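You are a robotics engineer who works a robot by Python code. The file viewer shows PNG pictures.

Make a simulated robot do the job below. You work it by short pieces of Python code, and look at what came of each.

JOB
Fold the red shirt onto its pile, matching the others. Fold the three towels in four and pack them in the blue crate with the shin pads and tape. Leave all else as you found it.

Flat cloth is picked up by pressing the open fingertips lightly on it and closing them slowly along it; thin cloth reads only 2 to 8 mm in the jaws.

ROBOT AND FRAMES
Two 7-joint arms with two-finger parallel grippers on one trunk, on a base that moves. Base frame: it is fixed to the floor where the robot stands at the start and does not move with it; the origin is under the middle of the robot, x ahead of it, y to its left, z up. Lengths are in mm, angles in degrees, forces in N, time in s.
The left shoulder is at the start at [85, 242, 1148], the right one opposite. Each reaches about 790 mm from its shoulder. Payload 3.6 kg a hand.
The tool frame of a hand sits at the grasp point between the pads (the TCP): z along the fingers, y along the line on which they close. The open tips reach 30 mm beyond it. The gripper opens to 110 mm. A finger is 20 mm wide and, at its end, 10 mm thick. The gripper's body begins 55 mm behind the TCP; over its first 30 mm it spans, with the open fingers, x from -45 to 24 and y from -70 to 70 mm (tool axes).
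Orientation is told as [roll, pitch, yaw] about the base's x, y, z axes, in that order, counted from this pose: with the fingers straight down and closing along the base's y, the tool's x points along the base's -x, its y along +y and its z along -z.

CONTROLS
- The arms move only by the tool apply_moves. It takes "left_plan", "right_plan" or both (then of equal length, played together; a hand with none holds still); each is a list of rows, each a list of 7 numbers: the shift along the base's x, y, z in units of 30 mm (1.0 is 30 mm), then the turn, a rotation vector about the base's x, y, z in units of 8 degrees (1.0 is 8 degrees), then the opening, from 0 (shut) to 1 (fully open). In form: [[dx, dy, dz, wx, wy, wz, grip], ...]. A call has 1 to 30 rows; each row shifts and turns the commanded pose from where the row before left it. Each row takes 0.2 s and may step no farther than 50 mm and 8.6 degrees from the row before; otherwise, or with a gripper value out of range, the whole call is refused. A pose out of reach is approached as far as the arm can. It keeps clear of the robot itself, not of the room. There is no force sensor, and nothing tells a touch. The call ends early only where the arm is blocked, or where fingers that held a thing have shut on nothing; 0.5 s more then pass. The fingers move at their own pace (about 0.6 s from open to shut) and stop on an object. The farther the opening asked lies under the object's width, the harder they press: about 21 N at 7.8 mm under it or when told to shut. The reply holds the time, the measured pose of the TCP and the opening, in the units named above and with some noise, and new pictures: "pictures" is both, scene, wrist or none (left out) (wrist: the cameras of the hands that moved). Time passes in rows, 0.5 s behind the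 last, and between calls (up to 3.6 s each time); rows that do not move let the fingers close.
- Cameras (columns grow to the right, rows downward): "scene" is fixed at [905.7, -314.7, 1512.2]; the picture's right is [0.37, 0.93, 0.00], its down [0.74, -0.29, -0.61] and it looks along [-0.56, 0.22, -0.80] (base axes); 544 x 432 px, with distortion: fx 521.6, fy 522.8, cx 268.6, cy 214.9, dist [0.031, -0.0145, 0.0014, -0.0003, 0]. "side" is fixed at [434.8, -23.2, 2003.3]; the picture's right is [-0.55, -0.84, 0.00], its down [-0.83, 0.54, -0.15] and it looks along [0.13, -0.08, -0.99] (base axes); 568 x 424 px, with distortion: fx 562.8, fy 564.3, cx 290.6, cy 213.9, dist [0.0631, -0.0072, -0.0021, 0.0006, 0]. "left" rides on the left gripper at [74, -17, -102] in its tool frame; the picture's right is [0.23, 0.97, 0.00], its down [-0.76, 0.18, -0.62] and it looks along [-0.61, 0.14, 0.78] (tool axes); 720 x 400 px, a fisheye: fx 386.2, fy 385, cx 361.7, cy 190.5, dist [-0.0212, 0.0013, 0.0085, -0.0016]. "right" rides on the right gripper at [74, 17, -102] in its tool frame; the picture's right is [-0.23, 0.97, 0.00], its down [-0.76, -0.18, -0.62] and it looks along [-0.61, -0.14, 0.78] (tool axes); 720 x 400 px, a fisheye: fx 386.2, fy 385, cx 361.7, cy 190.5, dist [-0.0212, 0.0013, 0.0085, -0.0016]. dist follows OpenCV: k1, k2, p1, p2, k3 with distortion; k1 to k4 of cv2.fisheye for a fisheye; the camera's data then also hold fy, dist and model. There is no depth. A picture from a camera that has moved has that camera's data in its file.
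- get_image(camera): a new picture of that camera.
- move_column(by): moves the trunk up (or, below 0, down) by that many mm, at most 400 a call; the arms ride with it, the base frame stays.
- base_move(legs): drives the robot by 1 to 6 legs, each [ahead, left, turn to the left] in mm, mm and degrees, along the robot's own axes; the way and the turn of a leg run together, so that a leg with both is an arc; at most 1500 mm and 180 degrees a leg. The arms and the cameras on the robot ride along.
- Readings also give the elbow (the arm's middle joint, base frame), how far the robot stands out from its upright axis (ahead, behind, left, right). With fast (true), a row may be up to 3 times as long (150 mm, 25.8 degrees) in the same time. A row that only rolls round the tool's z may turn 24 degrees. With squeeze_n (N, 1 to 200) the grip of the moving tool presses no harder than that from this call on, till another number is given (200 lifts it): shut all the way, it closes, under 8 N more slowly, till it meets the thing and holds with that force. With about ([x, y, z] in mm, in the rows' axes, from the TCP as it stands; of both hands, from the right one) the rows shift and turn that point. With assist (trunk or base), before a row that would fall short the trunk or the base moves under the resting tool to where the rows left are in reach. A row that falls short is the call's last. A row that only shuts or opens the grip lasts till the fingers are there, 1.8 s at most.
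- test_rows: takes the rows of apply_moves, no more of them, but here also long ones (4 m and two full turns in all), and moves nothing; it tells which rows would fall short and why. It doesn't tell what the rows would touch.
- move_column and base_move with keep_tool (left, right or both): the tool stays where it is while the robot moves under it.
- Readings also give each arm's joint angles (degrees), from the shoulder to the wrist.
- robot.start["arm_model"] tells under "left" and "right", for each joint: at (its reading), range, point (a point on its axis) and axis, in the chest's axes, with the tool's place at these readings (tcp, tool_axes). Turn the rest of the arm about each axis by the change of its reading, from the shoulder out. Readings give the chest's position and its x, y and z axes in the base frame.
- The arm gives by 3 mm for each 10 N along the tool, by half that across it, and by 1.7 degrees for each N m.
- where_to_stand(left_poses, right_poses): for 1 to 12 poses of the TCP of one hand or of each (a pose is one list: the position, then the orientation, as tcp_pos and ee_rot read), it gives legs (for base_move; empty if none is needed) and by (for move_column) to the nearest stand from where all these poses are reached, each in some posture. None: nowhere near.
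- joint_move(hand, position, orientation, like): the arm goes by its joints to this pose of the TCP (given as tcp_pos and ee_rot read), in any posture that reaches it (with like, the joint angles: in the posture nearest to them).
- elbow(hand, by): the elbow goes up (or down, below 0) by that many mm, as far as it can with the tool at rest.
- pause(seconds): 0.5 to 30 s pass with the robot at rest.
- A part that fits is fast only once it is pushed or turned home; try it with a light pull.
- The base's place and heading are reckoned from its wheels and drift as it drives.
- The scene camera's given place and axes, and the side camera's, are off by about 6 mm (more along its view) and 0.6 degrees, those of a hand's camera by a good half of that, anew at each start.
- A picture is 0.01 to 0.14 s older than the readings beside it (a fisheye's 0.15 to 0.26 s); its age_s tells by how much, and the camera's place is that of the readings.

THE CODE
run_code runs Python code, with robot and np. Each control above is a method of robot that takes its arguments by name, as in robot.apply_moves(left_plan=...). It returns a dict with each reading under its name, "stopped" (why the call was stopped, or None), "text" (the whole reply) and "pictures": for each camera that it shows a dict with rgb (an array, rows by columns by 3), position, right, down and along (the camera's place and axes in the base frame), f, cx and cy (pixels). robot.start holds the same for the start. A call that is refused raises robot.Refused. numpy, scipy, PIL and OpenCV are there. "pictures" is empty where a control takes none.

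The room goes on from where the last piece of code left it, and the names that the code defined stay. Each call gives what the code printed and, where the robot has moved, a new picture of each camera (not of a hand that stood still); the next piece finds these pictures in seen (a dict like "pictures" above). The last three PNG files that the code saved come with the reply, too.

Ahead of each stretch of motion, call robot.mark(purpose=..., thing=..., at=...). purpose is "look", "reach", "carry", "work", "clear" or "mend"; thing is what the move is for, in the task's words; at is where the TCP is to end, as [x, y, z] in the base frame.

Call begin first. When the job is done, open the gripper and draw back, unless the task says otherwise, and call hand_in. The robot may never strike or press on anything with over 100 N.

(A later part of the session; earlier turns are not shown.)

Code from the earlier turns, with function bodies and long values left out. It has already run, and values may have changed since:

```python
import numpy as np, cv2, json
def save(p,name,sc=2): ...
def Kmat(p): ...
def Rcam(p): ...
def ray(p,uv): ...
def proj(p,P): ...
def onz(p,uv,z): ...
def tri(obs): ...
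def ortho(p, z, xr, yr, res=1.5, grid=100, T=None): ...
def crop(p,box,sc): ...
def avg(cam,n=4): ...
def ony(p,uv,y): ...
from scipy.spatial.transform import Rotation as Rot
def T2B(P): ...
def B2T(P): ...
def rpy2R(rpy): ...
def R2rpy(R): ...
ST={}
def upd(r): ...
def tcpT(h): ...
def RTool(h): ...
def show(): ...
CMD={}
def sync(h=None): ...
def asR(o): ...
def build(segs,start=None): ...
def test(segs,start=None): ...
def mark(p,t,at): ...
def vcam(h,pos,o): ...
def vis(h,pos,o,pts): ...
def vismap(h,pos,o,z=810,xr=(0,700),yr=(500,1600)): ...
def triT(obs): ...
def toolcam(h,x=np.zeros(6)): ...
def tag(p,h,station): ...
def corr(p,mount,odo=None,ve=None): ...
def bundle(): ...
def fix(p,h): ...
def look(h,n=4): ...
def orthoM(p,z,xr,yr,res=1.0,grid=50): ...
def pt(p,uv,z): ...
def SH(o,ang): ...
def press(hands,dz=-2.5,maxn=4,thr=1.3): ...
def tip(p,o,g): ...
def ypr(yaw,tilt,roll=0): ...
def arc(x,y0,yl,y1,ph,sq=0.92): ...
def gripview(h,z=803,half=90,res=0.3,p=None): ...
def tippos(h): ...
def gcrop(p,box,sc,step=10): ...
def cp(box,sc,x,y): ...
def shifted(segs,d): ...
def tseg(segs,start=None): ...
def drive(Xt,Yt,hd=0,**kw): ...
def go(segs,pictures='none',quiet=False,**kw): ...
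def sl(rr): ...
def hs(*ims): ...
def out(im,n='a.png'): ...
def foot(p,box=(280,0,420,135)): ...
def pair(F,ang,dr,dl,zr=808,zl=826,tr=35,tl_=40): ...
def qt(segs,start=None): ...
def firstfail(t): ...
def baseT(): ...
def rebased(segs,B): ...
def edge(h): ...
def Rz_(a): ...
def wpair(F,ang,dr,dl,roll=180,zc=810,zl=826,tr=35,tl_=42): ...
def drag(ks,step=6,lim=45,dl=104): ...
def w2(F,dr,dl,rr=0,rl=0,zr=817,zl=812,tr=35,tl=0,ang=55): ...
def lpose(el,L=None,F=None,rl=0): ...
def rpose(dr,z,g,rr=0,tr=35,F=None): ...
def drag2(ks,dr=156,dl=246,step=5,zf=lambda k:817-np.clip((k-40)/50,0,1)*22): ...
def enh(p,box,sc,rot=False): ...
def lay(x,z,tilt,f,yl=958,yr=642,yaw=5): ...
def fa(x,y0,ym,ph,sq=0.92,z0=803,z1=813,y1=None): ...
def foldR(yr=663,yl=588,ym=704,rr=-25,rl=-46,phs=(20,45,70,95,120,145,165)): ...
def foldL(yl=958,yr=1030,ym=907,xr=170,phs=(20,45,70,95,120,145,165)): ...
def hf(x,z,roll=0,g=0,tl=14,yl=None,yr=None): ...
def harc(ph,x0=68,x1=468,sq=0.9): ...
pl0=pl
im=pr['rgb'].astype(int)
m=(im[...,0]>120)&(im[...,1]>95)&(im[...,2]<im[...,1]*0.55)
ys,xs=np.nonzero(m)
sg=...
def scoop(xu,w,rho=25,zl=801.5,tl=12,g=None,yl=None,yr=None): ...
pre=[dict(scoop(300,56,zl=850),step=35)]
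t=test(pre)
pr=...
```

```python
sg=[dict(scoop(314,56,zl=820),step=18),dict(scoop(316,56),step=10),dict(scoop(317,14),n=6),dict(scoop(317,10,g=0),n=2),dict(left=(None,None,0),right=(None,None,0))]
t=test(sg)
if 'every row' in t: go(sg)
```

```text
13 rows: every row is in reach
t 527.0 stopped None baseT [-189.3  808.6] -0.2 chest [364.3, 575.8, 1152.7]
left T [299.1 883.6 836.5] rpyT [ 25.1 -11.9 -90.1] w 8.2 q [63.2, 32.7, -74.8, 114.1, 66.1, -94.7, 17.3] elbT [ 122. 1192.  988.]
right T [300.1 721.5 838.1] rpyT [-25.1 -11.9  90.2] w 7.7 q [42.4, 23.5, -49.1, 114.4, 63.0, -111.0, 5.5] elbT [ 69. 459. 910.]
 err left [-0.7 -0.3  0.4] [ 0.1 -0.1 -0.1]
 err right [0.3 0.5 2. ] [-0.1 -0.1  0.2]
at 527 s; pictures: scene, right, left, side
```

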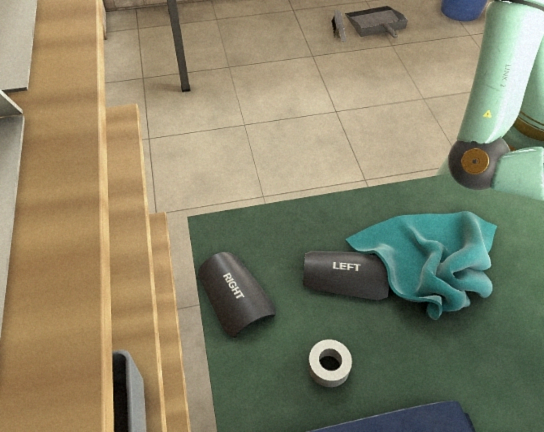

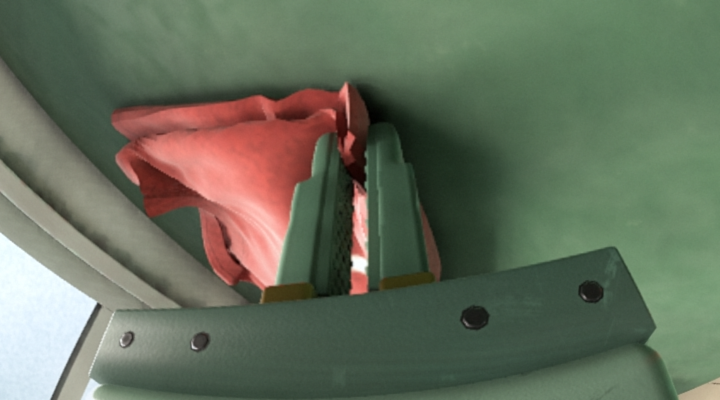

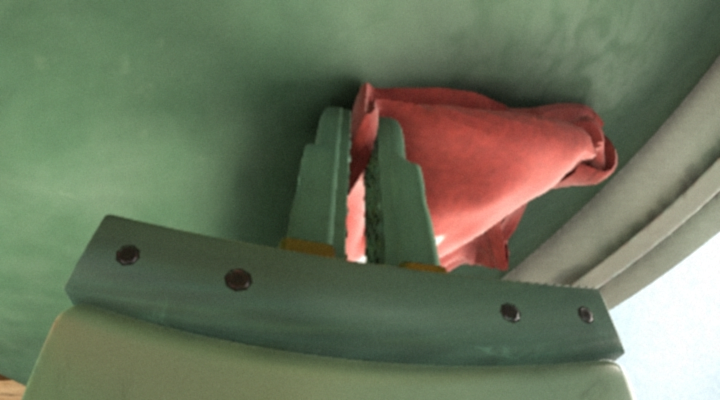

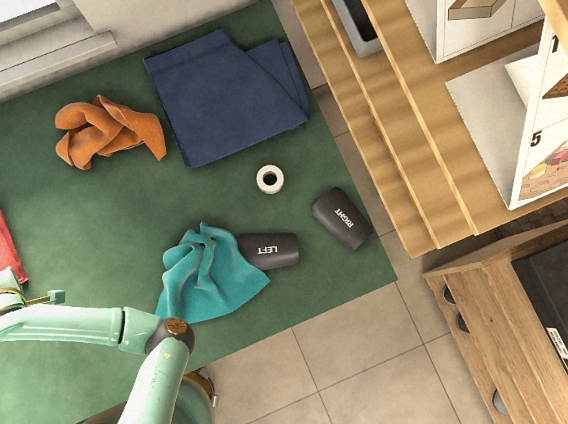

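```python
sg=[dict(hf(311,825,25,0,12),step=12),dict(hf(325,900,22,0,14),step=26),dict(hf(335,990,16,0,20),step=30),dict(hf(325,1070,12,0,28),step=27)]
t=test(sg)
if 'every row' in t:
    mark('carry','folded red shirt',[125,1497,870]); go(sg[:1],quiet=True); e=max(np.linalg.norm(tcpT(h)-CMD[h][0]) for h in ('left','right')); print('lag',e)
    if e<3.5:
        go(sg[1:]); pr3=look('right',1)
out(hs(orthoM(pl0,0,(-900,900),(1400,2900),2.5,200)),'a.png')
```

```text
12 rows: every row is in reach
lag 1.54837996740084
t 530.5 stopped None baseT [-189.3  808.6] -0.2 chest [365.7, 575.8, 1151.8]
left T [ 318.9  891.4 1100.2] rpyT [ 12.2 -27.9 -90.1] w 7.7 q [92.8, 35.4, -58.0, 106.8, 123.4, -106.6, 16.3] elbT [ 165. 1207. 1128.]
right T [ 320.1  714.  1101.1] rpyT [-12.  -28.   90.3] w 7.2 q [79.9, 26.1, -38.9, 106.5, 126.6, -130.7, 27.6] elbT [ 174.  443. 1069.]
 err left [ 0.1  0.  -0.2] [ 0.1 -0.2 -0. ]
 err right [1.4 0.4 0.7] [0.  0.  0.3]
at 531 s; pictures: scene, right, left, side, a.png
```

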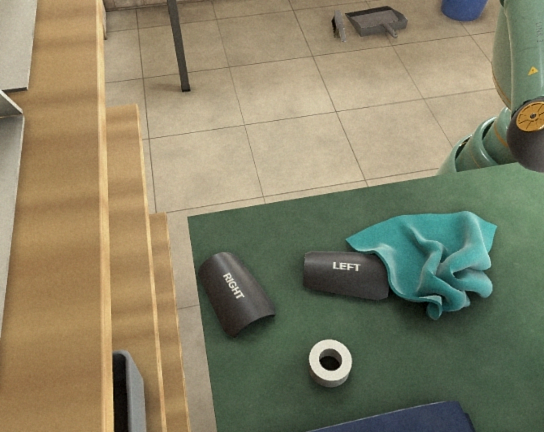

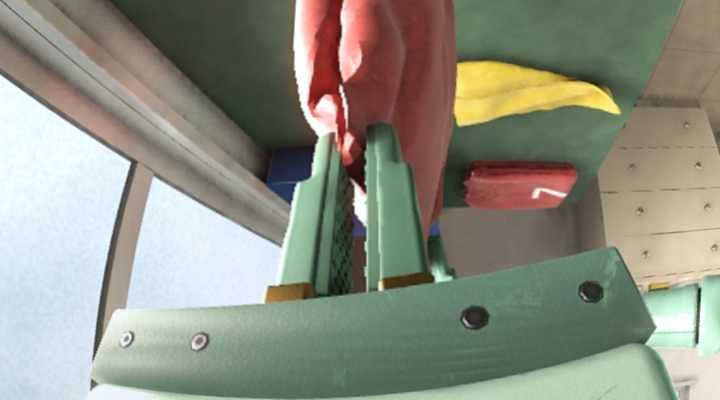

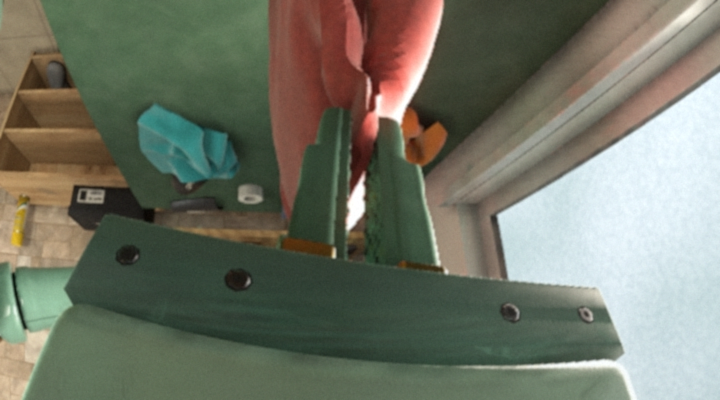

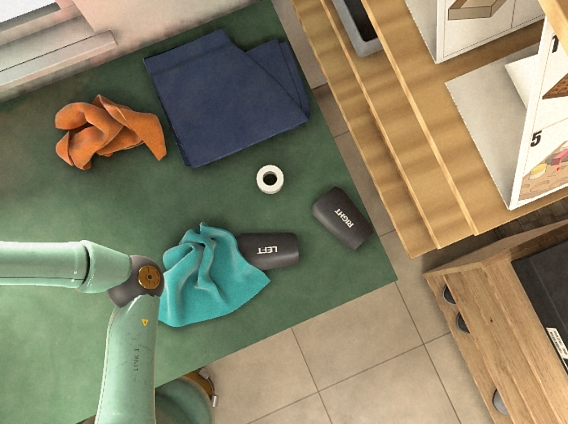

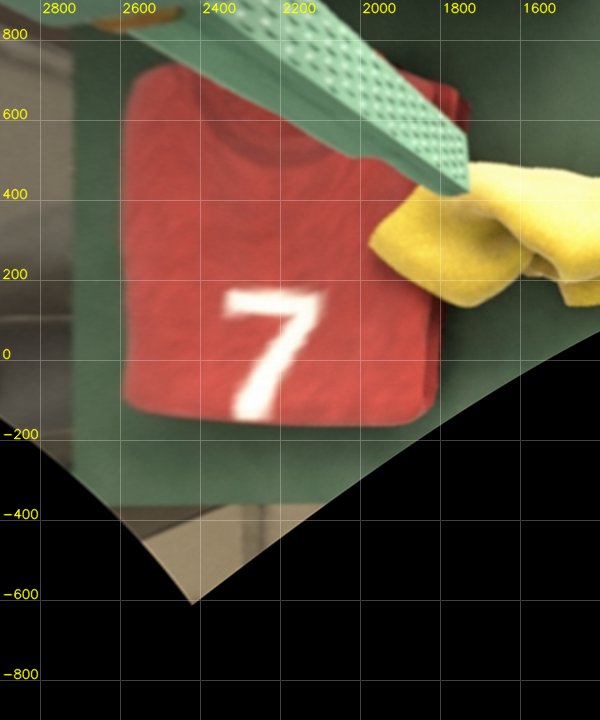

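```python
pr3=look('right',2)
for uv in [(640,106),(670,107),(705,109)]: print('chest foot',pt(pr3,uv,0).round(0))
for uv in [(470,162),(572,164),(577,175),(560,207),(466,205)]: print('pile',pt(pr3,uv,815).round(0))
print(ST['stands out'])
out(gcrop(pr3,(440,0,720,320),2.5,20),'a.png')
```

```text
chest foot [-666. 2307.    0.]
chest foot [-873. 2313.    0.]
chest foot [-1142.  2324.     0.]
pile [ 297. 1270.  815.]
pile [  90. 1295.  815.]
pile [  67. 1349.  815.]
pile [  68. 1548.  815.]
pile [ 315. 1508.  815.]
[550.0, 320.0, 480.0, 430.0]
at 532 s; pictures: a.png
```

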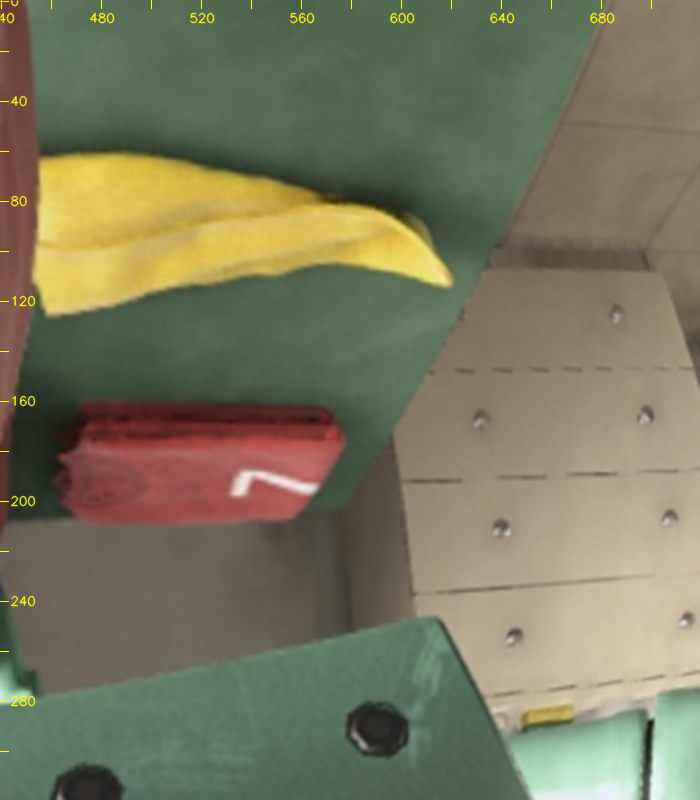

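```python
mark('carry','folded red shirt',[125,1497,870])
drive(-300,1418,0)
pl=look('left',2); pr=look('right',2)
out(hs(orthoM(pl,828,(20,420),(1260,1580),0.6,20),orthoM(pr,828,(20,420),(1260,1580),0.6,20)),'a.png')
```

```text
t 536.1 stopped None baseT [-296.8 1404.2] -0.8 chest [360.6, 1183.1, 1151.7]
left T [ 210.9 1482.9 1099.4] rpyT [ 12.2 -27.9 -90.9] w 7.9 q [92.7, 35.3, -58.0, 106.8, 123.2, -106.6, 16.3] elbT [  60. 1801. 1128.]
right T [ 209.9 1305.9 1100.5] rpyT [-12.1 -28.   89.5] w 7.2 q [79.9, 26.0, -38.9, 106.5, 126.5, -130.7, 27.6] elbT [  61. 1037. 1069.]
at 537 s; pictures: scene, right, left, side, a.png
```

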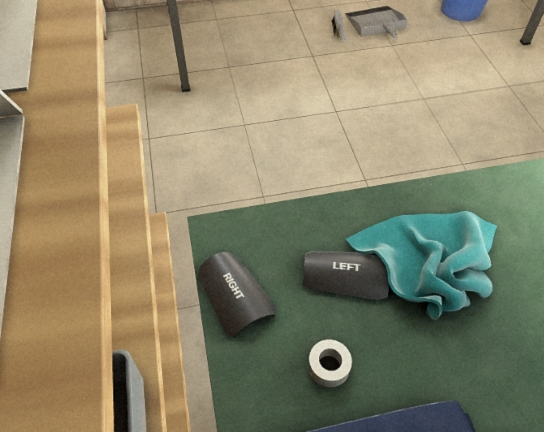

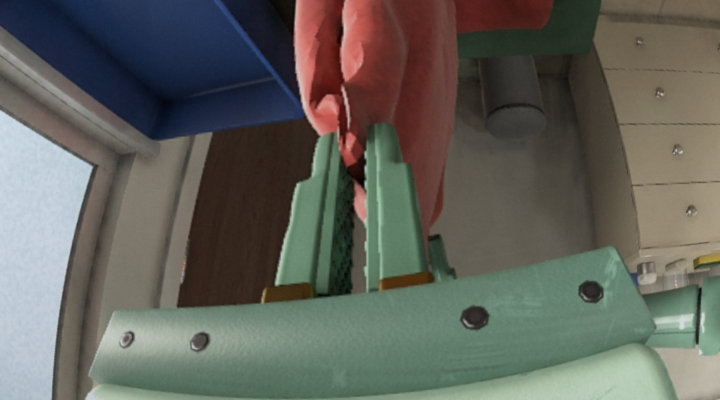

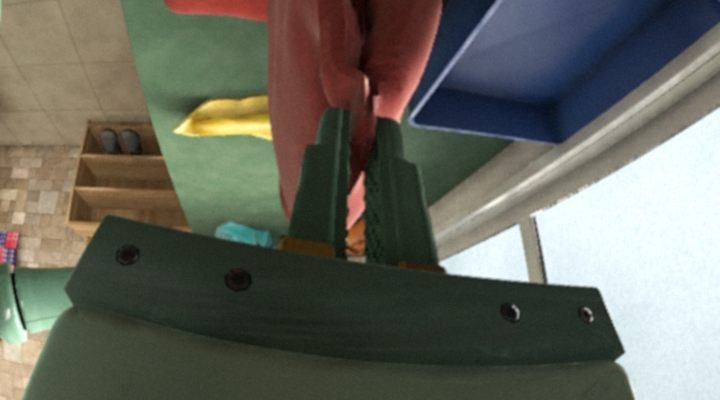

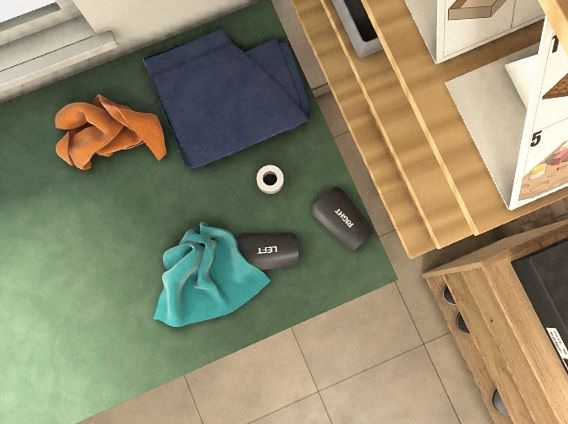

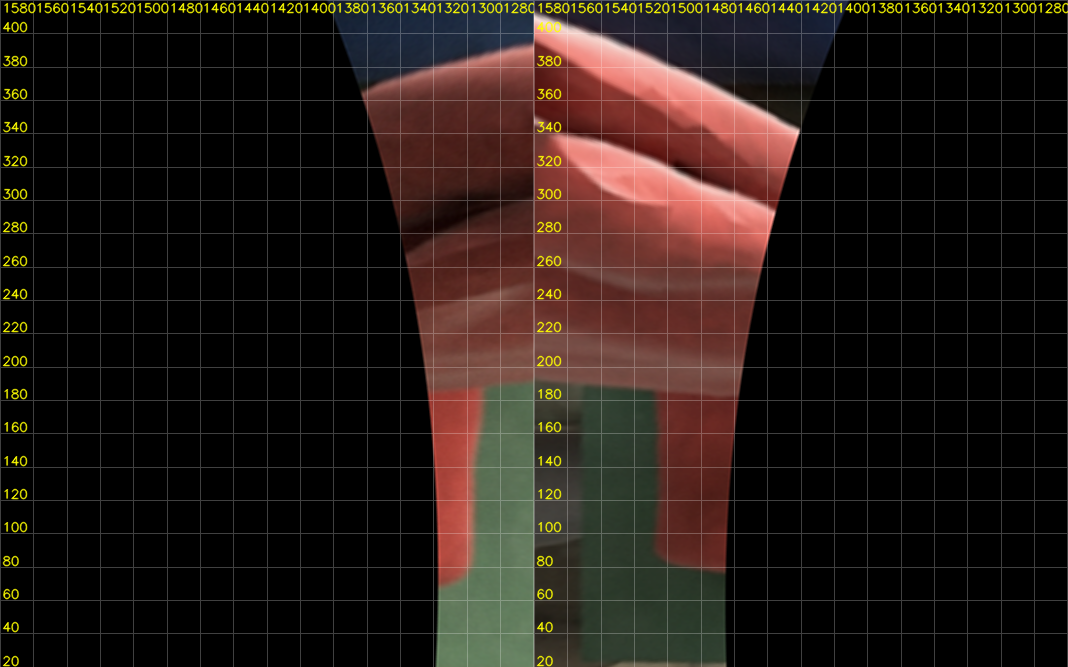

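```python
show()
```

```text
t 536.1 stopped None baseT [-296.8 1404.2] -0.8 chest [360.6, 1183.1, 1151.7]
left T [ 210.9 1482.9 1099.4] rpyT [ 12.2 -27.9 -90.9] w 7.9 q [92.7, 35.3, -58.0, 106.8, 123.2, -106.6, 16.3] elbT [  60. 1801. 1128.]
right T [ 209.9 1305.9 1100.5] rpyT [-12.1 -28.   89.5] w 7.2 q [79.9, 26.0, -38.9, 106.5, 126.5, -130.7, 27.6] elbT [  61. 1037. 1069.]
at 537 s; pictures: none, as the robot has not moved
```

```python
pl=look('left',3); pr=look('right',3)
out(hs(enh(pl,(0,0,720,400),1),enh(pr,(0,0,720,400),1)),'a.png')
a=orthoM(pl,828,(0,450),(1200,1650),1.0,50); b=orthoM(pr,828,(0,450),(1200,1650),1.0,50)
out(hs(a,b),'b.png')
```

```text
at 537 s; pictures: a.png, b.png
```

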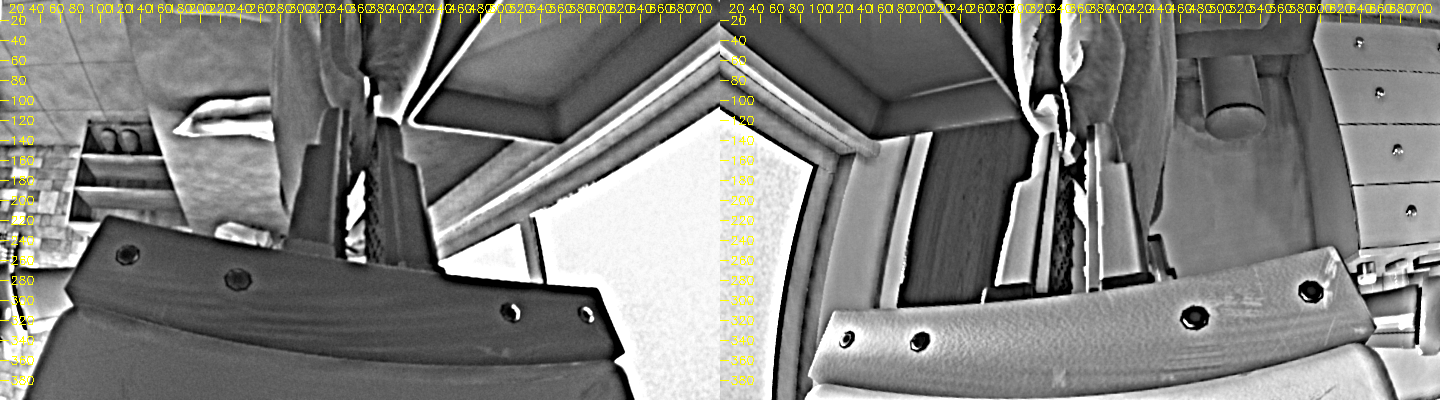

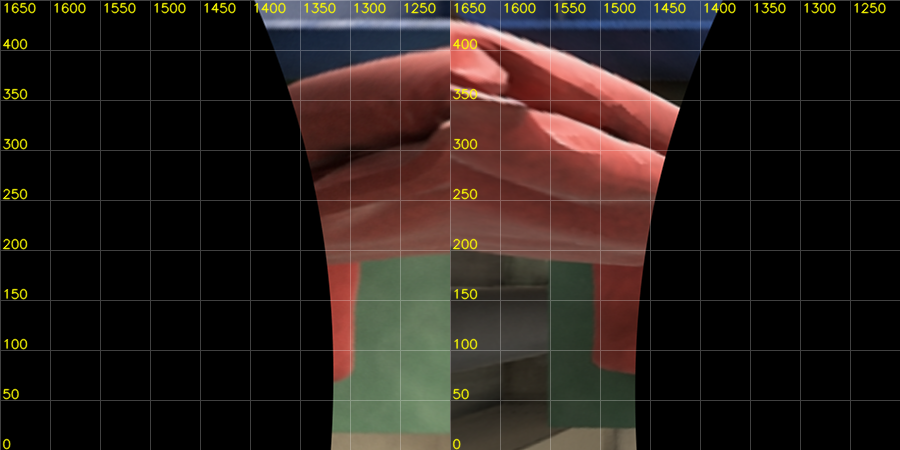

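```python
def hfp(x,z,roll,g=0,tl=12,half=83.5,yaw=-2.4,org=(105,1412.5),dy=0):
    Rz=Rot.from_euler('z',yaw,degrees=True).as_matrix(); o=np.array([org[0],org[1],0])
    pl_=Rz@np.array([x-org[0],half+dy,z])+o; pr_=Rz@np.array([x-org[0],-half+dy,z])+o
    return dict(left=tip(pl_,Rz@ypr(-90,tl,roll),g),right=tip(pr_,Rz@ypr(90,tl,-roll),g))
lay=[dict(hfp(300,1068,8,tl=14),step=22),dict(hfp(322,1050,5),step=15),dict(hfp(322,1030,8),step=12),
     dict(hfp(295,1000,14),step=16),dict(hfp(235,945,24),step=18),dict(hfp(175,892,34),step=18),dict(hfp(135,860,40),step=14),dict(hfp(116,848,42),step=8)]
rel=[dict(hfp(114,853,42,g=0.25),n=3),dict(hfp(80,868,42,g=0.25),step=12),dict(hfp(50,900,36,g=0.3),step=20)]
t=test(lay); t=test(lay+rel)
print(qt(lay+rel))
```

```text
29 rows: every row is in reach
39 rows: left hand would fall short: row 17, 18, 19, 20 (row 17: joint 4 at its end (1 is at the shoulder); short by 7.0 mm and 0.0 degrees; the last pose is in reach with the trunk moved by 100.0 mm; with assist the robot looks for a place from which the rows are in reach)
right hand would fall short: row 18, 19, 20 (row 18: the arm would meet the robot's body; short by 19.0 mm and 0.0 degrees; the last pose is in reach with the trunk moved by 100.0 mm; with assist the robot looks for a place from which the rows are in reach)
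left hand would fall short: row 10, 11 (row 10: joint 4 at its end (1 is at the shoulder); short by 26.0 mm and 0.0 degrees; the last pose is in reach with the trunk moved by 100.0 mm; with assist the robot looks for a place from which the rows are in reach)
right hand would fall short: row 10, 11 (row 10: the arm would meet the robot's body; short by 22.0 mm and 0.0 degrees; the last pose is in reach with the trunk moved by 100.0 mm; with assist the robot looks for a place from which the rows are in reach)
at 537 s; pictures: scene, side
```

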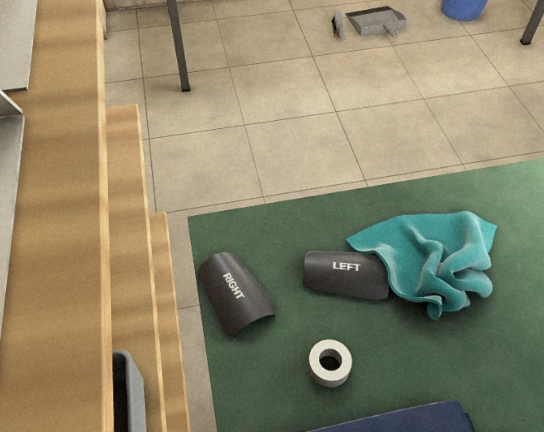

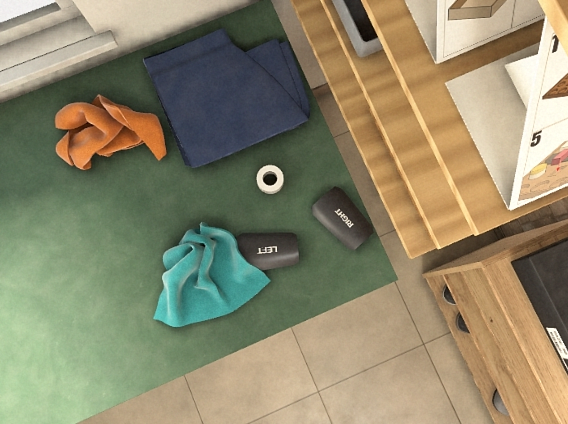

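```python
for X in (-340,-360,-380):
    print(X, qt(rebased(lay+rel,(X,1408,-0.8)))[:420])
```

```text
-340 left hand would fall short: row 11 (row 11: joint 4 at its end (1 is at the shoulder); short by 29.0 mm and 4.0 degrees; the last pose is in reach with the trunk moved by 50.0 mm; with assist the robot looks for a place from which the rows are in reach)
right hand would fall short: row 11 (row 11: joint 4 at its end (1 is at the shoulder); short by 9.0 mm and 1.0 degrees; the last pose is in reach with the trunk move
-360 left hand would fall short: row 11 (row 11: joint 4 at its end (1 is at the shoulder); short by 4.0 mm and 0.0 degrees; the last pose is in reach with the trunk moved by 50.0 mm; with assist the robot looks for a place from which the rows are in reach)
-380 left hand would fall short: row 2, 3 (row 2: the arm is stretched; short by 20.0 mm and 2.0 degrees; another posture of the arm reaches the last pose; with assist the robot looks for a place from which the rows are in reach)
right hand would fall short: row 2 (row 2: the arm is stretched; short by 15.0 mm and 2.0 degrees; another posture of the arm reaches the last pose; with assist the robot looks for a place from w
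at 537 s; pictures: scene, side
```

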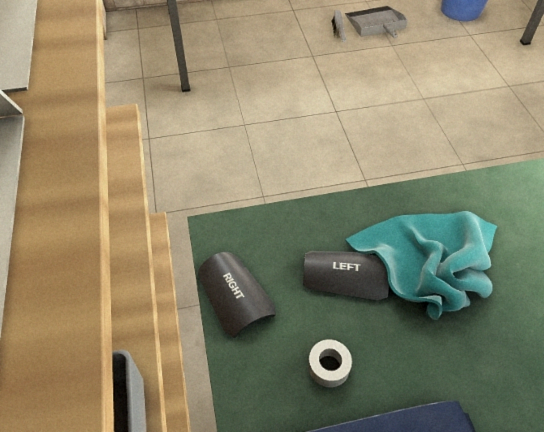

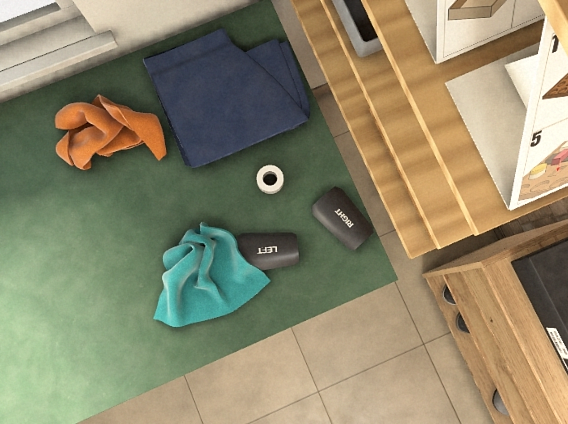

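```python
rel=[dict(hfp(115,853,42,g=0.25),n=3),dict(hfp(86,872,33,g=0.25),step=10),dict(hfp(62,910,24,g=0.3),step=18),dict(hfp(70,970,5,g=0.6),step=30)]
print(qt(lay+rel)); t=test(lay+rel)
```

```text
left hand would fall short: row 10, 11, 12 (row 10: joint 4 at its end (1 is at the shoulder); short by 18.0 mm and 4.0 degrees; another posture of the arm reaches the last pose; with assist the robot looks for a place from which the rows are in reach)
right hand would fall short: row 11 (row 11: joint 4 at its end (1 is at the shoulder); short by 33.0 mm and 6.0 degrees; another posture of the arm reaches the last pose; with assist the robot looks for a place from which the rows are in reach)
42 rows: left hand would fall short: row 18, 19, 20, 21 (row 18: joint 4 at its end (1 is at the shoulder); short by 18.0 mm and 4.0 degrees; another posture of the arm reaches the last pose; with assist the robot looks for a place from which the rows are in reach)
right hand would fall short: row 19 (row 19: joint 4 at its end (1 is at the shoulder); short by 18.0 mm and 3.0 degrees; another posture of the arm reaches the last pose; with assist the robot looks for a place from which the rows are in reach)
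at 537 s; pictures: scene, side
```

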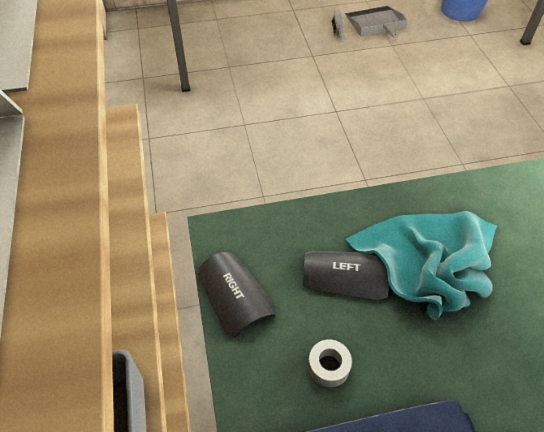

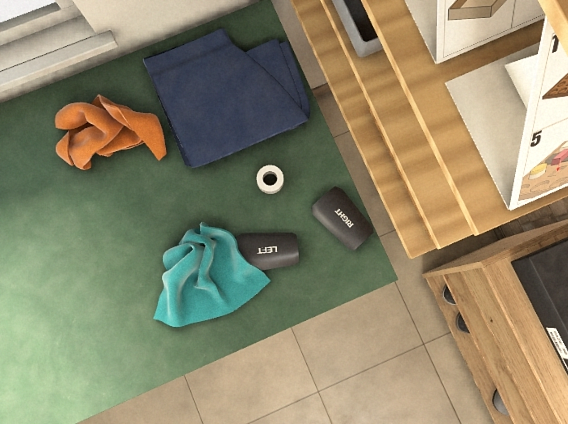

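```python
mark('carry','red shirt onto its pile',[95,1412,875])
r=upd(robot.move_column(by=100,keep_tool='both')); show()
CMD['left']=(tcpT('left'),RTool('left'),0.); CMD['right']=(tcpT('right'),RTool('right'),0.)
rel=[dict(hfp(115,853,42,g=0.25),n=3),dict(hfp(82,872,38,g=0.25),step=10),dict(hfp(58,905,30,g=0.3),step=18)]
print(qt(lay+rel)); t=test(lay+rel)
```

```text
t 539.3 stopped None baseT [-296.8 1403.9] -0.8 chest [331.2, 1188.7, 1249.1]
left T [ 211.1 1482.5 1098.6] rpyT [ 12.3 -27.9 -90.8] w 7.9 q [74.6, 34.4, -59.1, 103.4, 107.9, -97.4, 4.5] elbT [  20. 1796. 1164.]
right T [ 209.7 1306.6 1100.6] rpyT [-12.  -27.8  89.6] w 7.2 q [58.7, 21.4, -33.9, 103.1, 108.5, -126.8, 12.2] elbT [   5. 1059. 1089.]
every row is in reach
39 rows: every row is in reach
at 540 s; pictures: scene, side
```

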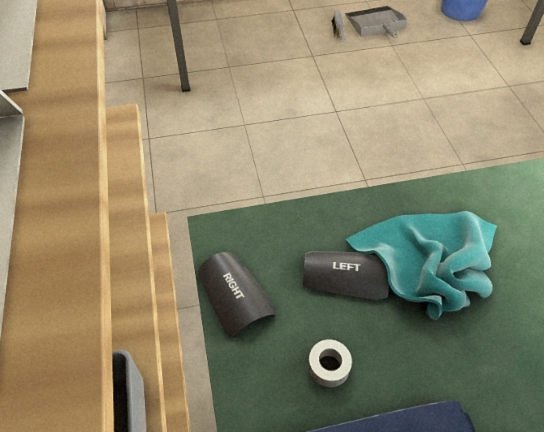

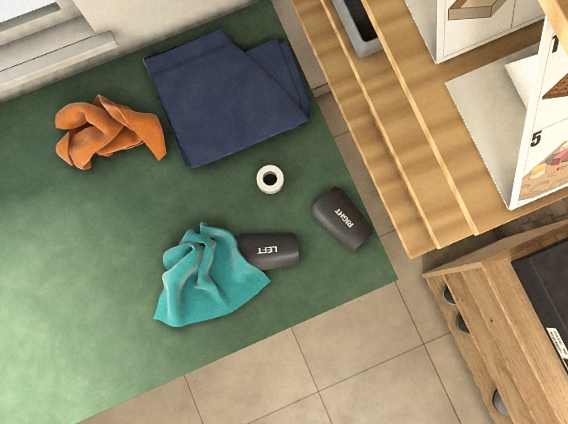

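```python
r=go([dict(hfp(300,1066,8,tl=22),step=22),dict(hfp(322,1050,5,tl=20),step=15)])
pl=look('left',3); pr=look('right',3)
out(np.vstack([pl['rgb'],pr['rgb']]),'a.png')
a=orthoM(pl,828,(0,450),(1200,1650),1.0,50); b=orthoM(pr,828,(0,450),(1200,1650),1.0,50)
out(hs(a,b),'b.png')
```

```text
t 542.0 stopped None baseT [-296.9 1403.9] -0.8 chest [329.7, 1188.8, 1251.3]
left T [ 321.5 1489.  1082.1] rpyT [  5.  -20.2 -92.3] w 7.7 q [83.6, 15.6, -61.0, 57.1, 113.8, -107.6, -19.3] elbT [  64. 1699. 1200.]
right T [ 315.  1318.1 1081.5] rpyT [ -5.  -20.1  87.3] w 7.2 q [73.0, 6.0, -34.9, 59.7, 97.7, -125.7, -8.8] elbT [  50. 1142. 1152.]
 err left [-1.3  0.8  0.8] [-0.2  0.   0.1]
 err right [-0.7 -0.7  0.2] [ 0.1 -0.  -0.3]
at 543 s; pictures: scene, right, left, side, a.png, b.png
```

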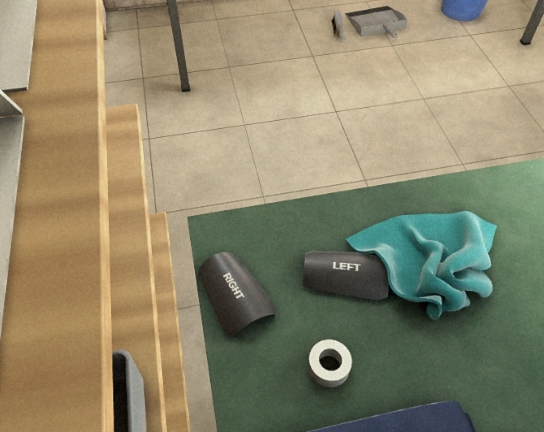

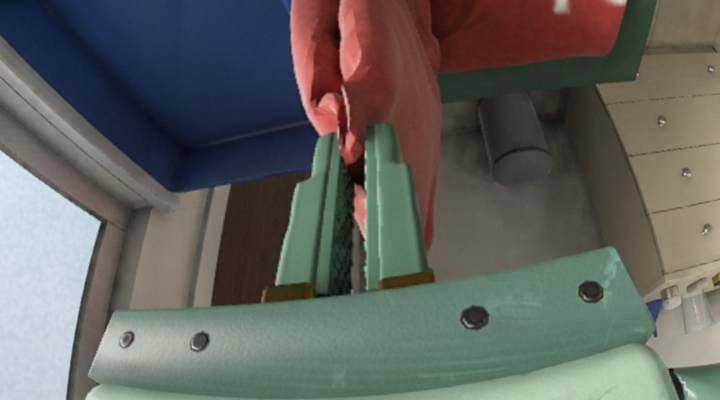

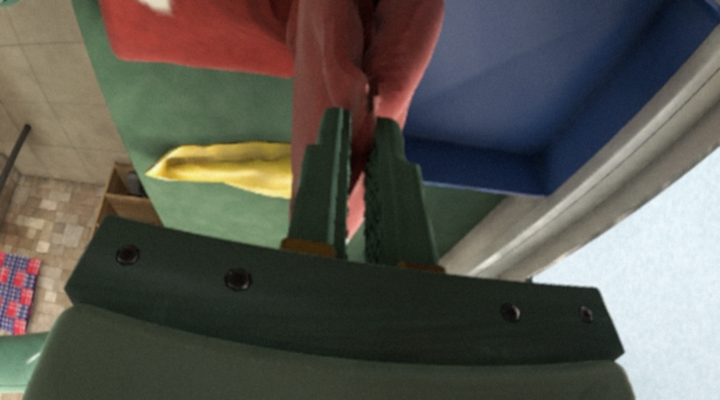

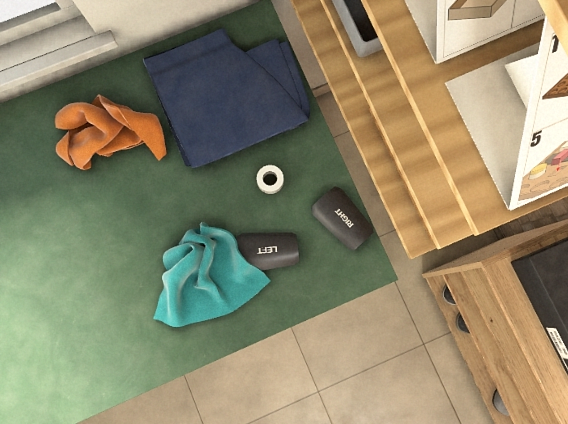

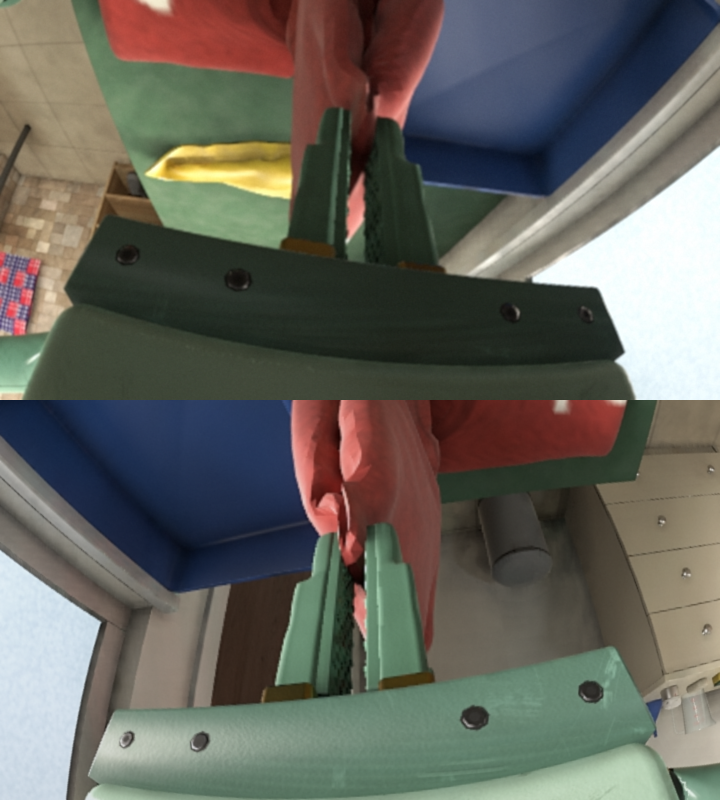

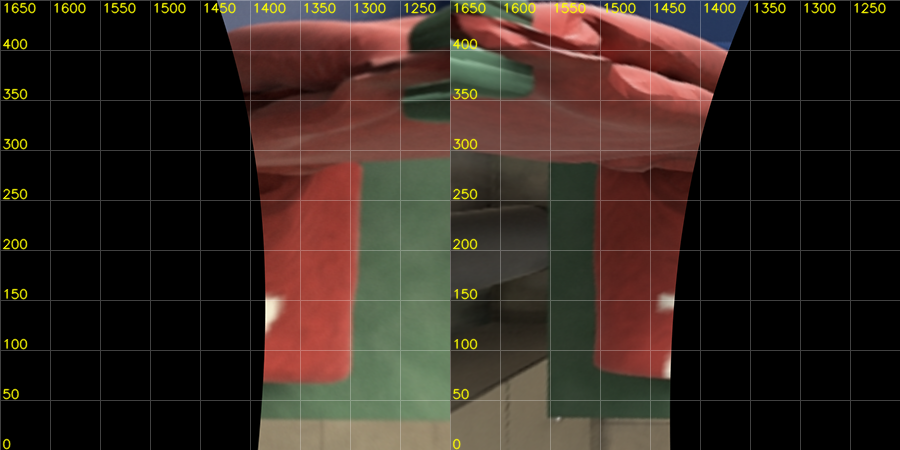

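```python
for z in (815,828,838):
    a=orthoM(pl,z,(0,450),(1200,1650),1.0,0).astype(float); b=orthoM(pr,z,(0,450),(1200,1650),1.0,0).astype(float)
    ra=(a[...,0]>1.25*a[...,1]+5); rb=(b[...,0]>1.25*b[...,1]+5)
    print('z',z)
    for X in (90,120,160,200,240,270):
        i=450-X; ya=1650-np.where(ra[i])[0].max(); yb=1650-np.where(rb[i])[0].min()
        print(' X',X,'right',ya,'left',yb,'centre',(ya+yb)/2,'w',yb-ya)
    for Y,m in ((1320,ra),(1345,ra),(1370,ra),(1440,rb),(1465,rb),(1490,rb)):
        print('  Y',Y,'near',450-np.where(m[:,1650-Y])[0].max(),end=';')
    print()
print(B2T(pl['position']),B2T(pr['position']))
```

```text
z 815
 X 90 right 1287 left 1518 centre 1402.5 w 231
 X 120 right 1287 left 1516 centre 1401.5 w 229
 X 160 right 1282 left 1516 centre 1399.0 w 234
 X 200 right 1280 left 1518 centre 1399.0 w 238
 X 240 right 1279 left 1517 centre 1398.0 w 238
 X 270 right 1276 left 1516 centre 1396.0 w 240
  Y 1320 near 58;  Y 1345 near 59;  Y 1370 near 59;  Y 1440 near 83;  Y 1465 near 65;  Y 1490 near 68;
z 828
 X 90 right 1299 left 1506 centre 1402.5 w 207
 X 120 right 1299 left 1504 centre 1401.5 w 205
 X 160 right 1295 left 1504 centre 1399.5 w 209
 X 200 right 1292 left 1507 centre 1399.5 w 215
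 X 240 right 1291 left 1505 centre 1398.0 w 214
 X 270 right 1289 left 1504 centre 1396.5 w 215
  Y 1320 near 68;  Y 1345 near 68;  Y 1370 near 68;  Y 1440 near 72;  Y 1465 near 75;  Y 1490 near 79;
z 838
 X 90 right 1309 left 1494 centre 1401.5 w 185
 X 120 right 1308 left 1495 centre 1401.5 w 187
 X 160 right 1305 left 1495 centre 1400.0 w 190
 X 200 right 1302 left 1497 centre 1399.5 w 195
 X 240 right 1301 left 1496 centre 1398.5 w 195
 X 270 right 1298 left 1495 centre 1396.5 w 197
  Y 1320 near 77;  Y 1345 near 75;  Y 1370 near 75;  Y 1440 near 79;  Y 1465 near 82;  Y 1490 near 88;
[ 299.36265632 1592.94044731 1148.99060291] [ 282.51804004 1215.70352894 1141.8264271 ]
at 543 s; pictures: none, as the robot has not moved
```

```python
def hq(x,z,roll,g=0,tl=12): return hfp(x,z,roll,g,tl,yaw=-2.0,org=(105,1402))
lay=[dict(hq(322,1046,5,tl=17),step=8),dict(hq(320,1032,8,tl=14),step=10),
     dict(hq(295,1003,14),step=16),dict(hq(235,948,24),step=18),dict(hq(175,896,34),step=18),dict(hq(137,865,40),step=14),dict(hq(118,853,42),step=8)]
t=test(lay)
if 'every row' in t:
    mark('carry','red shirt onto its pile',[98,1402,875])
    r=go(lay)
pl=look('left',3); pr=look('right',3)
a=orthoM(pl,850,(0,450),(1200,1650),1.0,50); b=orthoM(pr,850,(0,450),(1200,1650),1.0,50)
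out(hs(a,b),'b.png')
```

```text
24 rows: every row is in reach
t 548.7 stopped None baseT [-296.9 1403.9] -0.8 chest [329.7, 1188.8, 1251.2]
left T [  99.8 1483.5  877.3] rpyT [ 41.7 -11.7 -91.8] w 7.4 q [41.7, 35.7, -82.6, 122.1, 26.5, -91.5, 28.2] elbT [ -77. 1801. 1034.]
right T [  94.4 1321.   877.1] rpyT [-42.2 -12.2  88.1] w 7.2 q [20.4, 27.5, -60.4, 121.7, 19.2, -92.7, 10.7] elbT [-160. 1038.  975.]
 err left [-0.9  0.8  0.9] [0.3 0.3 0.1]
 err right [-0.7 -0.9  0.7] [ 0.2 -0.2  0.1]
at 549 s; pictures: scene, right, left, side, b.png
```

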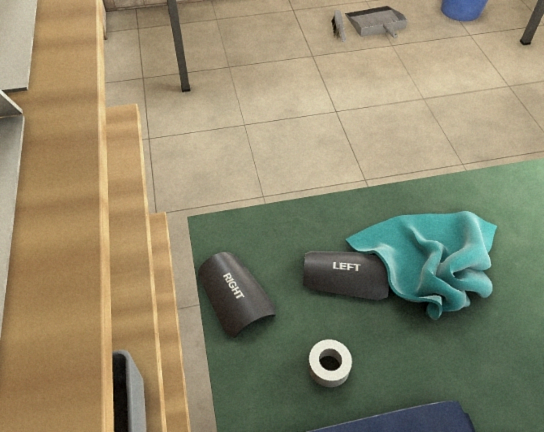

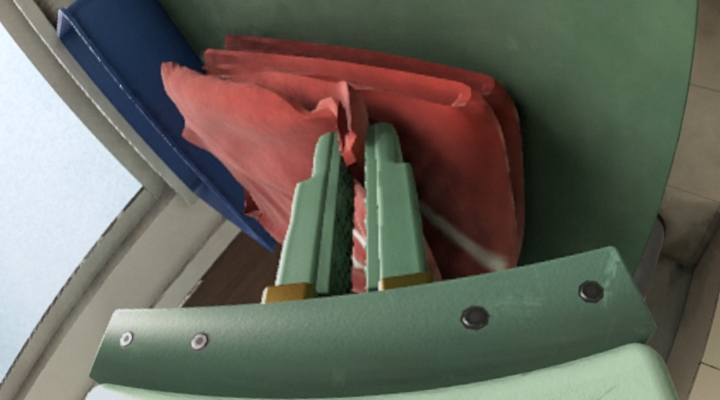

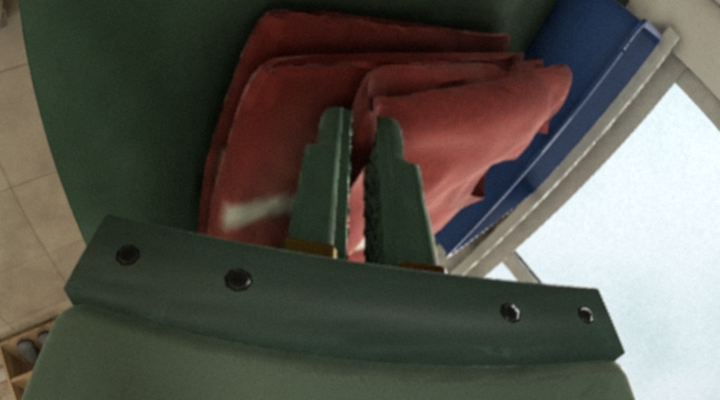

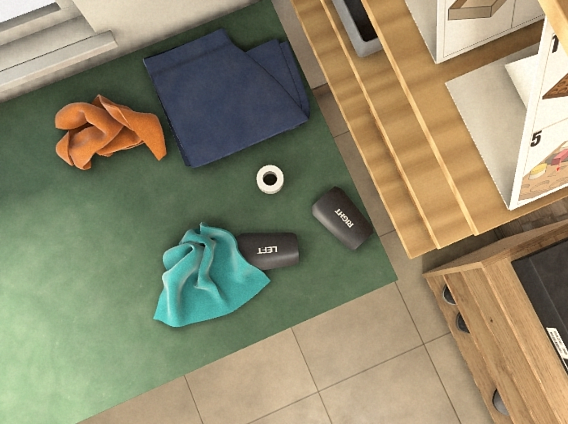

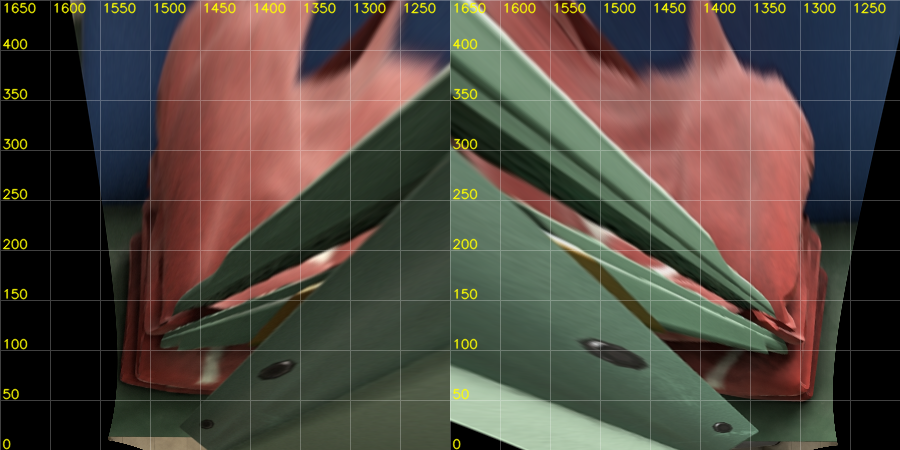

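```python
out(gcrop(pl,(190,0,620,260),2.5,20),'a.png'); out(gcrop(pr,(130,10,560,290),2.5,20),'b.png')
print(B2T(pl['position']),B2T(pr['position']))
for nm,p,uv,zs in (('L bottom far',pl,(508,42),(805,812)),('L 2nd far',pl,(520,57),(820,828)),('L own far',pl,(570,70),(840,855,870)),('L own low far',pl,(543,63),(835,842)),('L bottom near',pl,(268,13),(805,812)),('L 2nd near',pl,(262,62),(820,828)),
                   ('R bottom far',pr,(226,40),(805,812)),('R 2nd far',pr,(206,55),(820,828)),('R own far',pr,(163,66),(840,855,870)),('R bottom near',pr,(492,85),(805,812)),('R 2nd near',pr,(468,96),(820,828))):
    print(nm,[B2T(pt(p,uv,z)).round().tolist() for z in zs])
```

```text
[  22.43266681 1570.91968027  924.53314557] [  13.43859957 1236.64877244  917.02132449]
L bottom far [[-313.0, 1691.0, 805.0], [-331.0, 1693.0, 812.0]]
L 2nd far [[-308.0, 1687.0, 820.0], [-332.0, 1690.0, 828.0]]
L own far [[-201.0, 1701.0, 840.0], [-277.0, 1706.0, 855.0], [-354.0, 1710.0, 870.0]]
L own low far [[-291.0, 1695.0, 835.0], [-318.0, 1697.0, 842.0]]
L bottom near [[-544.0, 1674.0, 805.0], [-549.0, 1677.0, 812.0]]
L 2nd near [[-549.0, 1660.0, 820.0], [-555.0, 1665.0, 828.0]]
R bottom far [[-324.0, 1507.0, 805.0], [-340.0, 1500.0, 812.0]]
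R 2nd far [[-310.0, 1512.0, 820.0], [-332.0, 1502.0, 828.0]]
R own far [[-253.0, 1516.0, 840.0], [-317.0, 1492.0, 855.0], [-381.0, 1469.0, 870.0]]
R bottom near [[-531.0, 1496.0, 805.0], [-534.0, 1489.0, 812.0]]
R 2nd near [[-527.0, 1491.0, 820.0], [-532.0, 1483.0, 828.0]]
at 549 s; pictures: a.png, b.png
```

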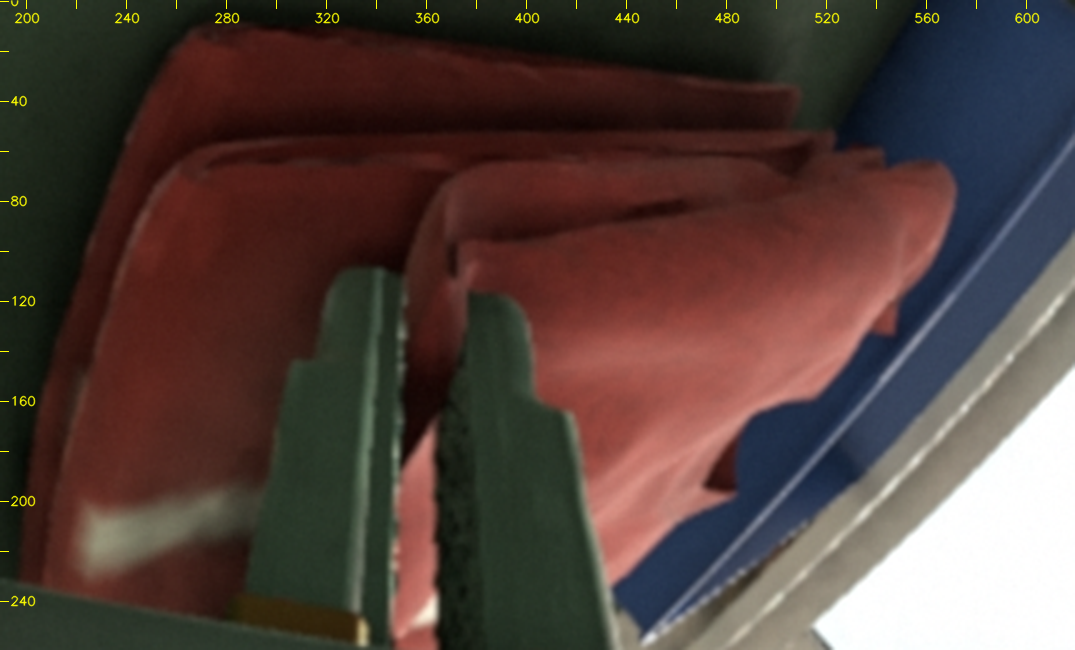

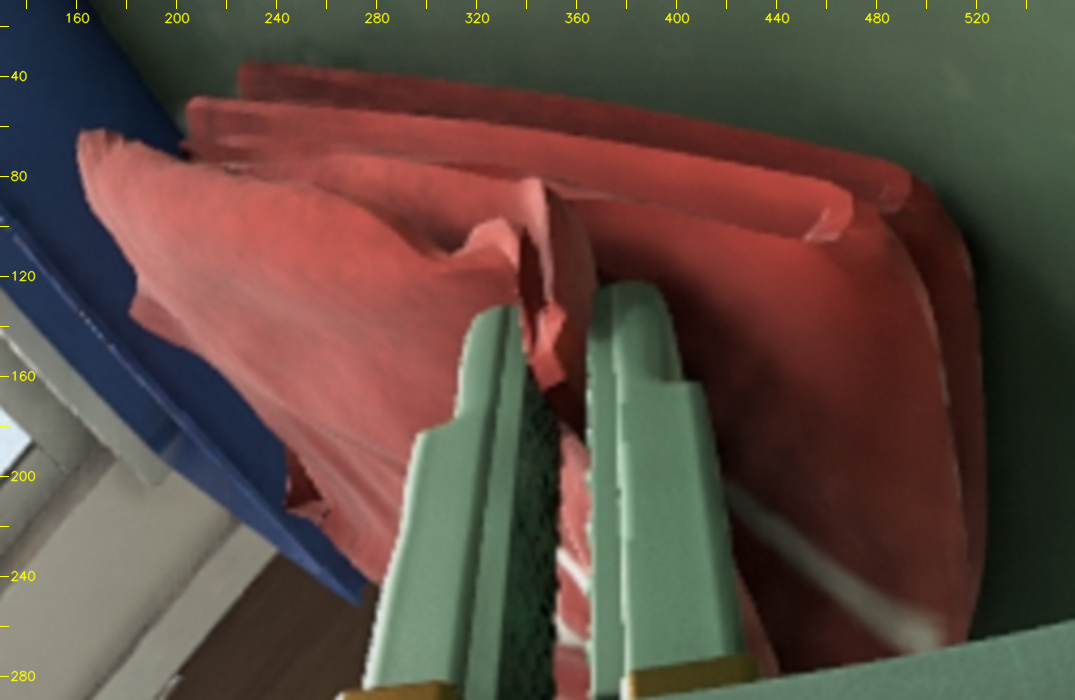

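```python
for nm,p,uv,zs in (('L bottom far',pl,(508,42),(805,812)),('L 2nd far',pl,(520,57),(820,828)),('L own far',pl,(570,70),(840,855,870)),('L own low far',pl,(543,63),(835,842)),('L bottom near',pl,(268,13),(805,812)),('L 2nd near',pl,(262,62),(820,828)),('L own edge',pl,(400,62),(835,842)),('L 2nd edge',pl,(400,54),(822,828)),
                   ('R bottom far',pr,(226,40),(805,812)),('R 2nd far',pr,(206,55),(820,828)),('R own far',pr,(163,66),(840,855,870)),('R bottom near',pr,(492,85),(805,812)),('R 2nd near',pr,(468,96),(820,828)),('R own edge',pr,(300,73),(835,842)),('R 2nd edge',pr,(300,57),(820,826))):
    print(nm,[np.round(pt(p,uv,z)).tolist() for z in zs])
```

```text
L bottom far [[331.0, 1482.0, 805.0], [313.0, 1487.0, 812.0]]
L 2nd far [[335.0, 1477.0, 820.0], [311.0, 1484.0, 828.0]]
L own far [[443.0, 1472.0, 840.0], [368.0, 1490.0, 855.0], [294.0, 1507.0, 870.0]]
L own low far [[352.0, 1482.0, 835.0], [327.0, 1489.0, 842.0]]
L bottom near [[100.0, 1505.0, 805.0], [96.0, 1508.0, 812.0]]
L 2nd near [[93.0, 1492.0, 820.0], [87.0, 1498.0, 828.0]]
L own edge [[154.0, 1494.0, 835.0], [144.0, 1500.0, 842.0]]
L 2nd edge [[170.0, 1488.0, 822.0], [162.0, 1493.0, 828.0]]
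R bottom far [[288.0, 1302.0, 805.0], [271.0, 1298.0, 812.0]]
R 2nd far [[303.0, 1304.0, 820.0], [279.0, 1299.0, 828.0]]
R own far [[360.0, 1298.0, 840.0], [292.0, 1286.0, 855.0], [225.0, 1274.0, 870.0]]
R bottom near [[82.0, 1327.0, 805.0], [78.0, 1321.0, 812.0]]
R 2nd near [[85.0, 1322.0, 820.0], [79.0, 1315.0, 828.0]]
R own edge [[161.0, 1307.0, 835.0], [148.0, 1301.0, 842.0]]
R 2nd edge [[179.0, 1308.0, 820.0], [169.0, 1304.0, 826.0]]
at 549 s; pictures: none, as the robot has not moved
```

```python
rel=[dict(hq(114,853,42,g=0.0),n=1),dict(hq(113,854,42,g=0.25),n=3),dict(hq(82,872,38,g=0.25),step=10),dict(hq(56,905,30,g=0.3),step=18)]
up=[dict(left=([90,1500,1000],ypr(-80,10,12),0.7),right=([90,1295,1000],ypr(80,10,-12),0.7),step=30),
    dict(left=([150,1500,1060],ypr(-80,-5,0),1.0),right=([150,1290,1060],ypr(80,-5,0),1.0),step=30)]
t=test(rel+up)
if 'every row' in t:
    mark('clear','red shirt',[150,1400,1060])
    r=go(rel+up)
pl=look('left',3); pr=look('right',3)
a=orthoM(pl,850,(0,450),(1200,1650),1.0,50); b=orthoM(pr,850,(0,450),(1200,1650),1.0,50)
out(hs(a,b),'b.png')
```

```text
17 rows: every row is in reach
t 552.6 stopped None baseT [-296.9 1403.9] -0.8 chest [330.1, 1188.9, 1251.0]
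left T [ 149.  1501.6 1061. ] rpyT [ -0.6   4.9 -79.9] w 109.9 q [83.9, 25.8, -75.2, 101.7, 132.3, -135.4, 45.3] elbT [  49. 1751. 1198.]
right T [ 148.9 1289.6 1059.6] rpyT [ 0.1  5.1 79.7] w 109.9 q [79.4, 25.1, -69.7, 101.9, 134.1, -143.7, 48.6] elbT [  38. 1050. 1177.]
 err left [-1.   1.6  1. ] [-0.2  0.6  0.2]
 err right [-1.1 -0.4 -0.4] [-0.1  0.1 -0.3]
at 553 s; pictures: scene, right, left, side, b.png
```

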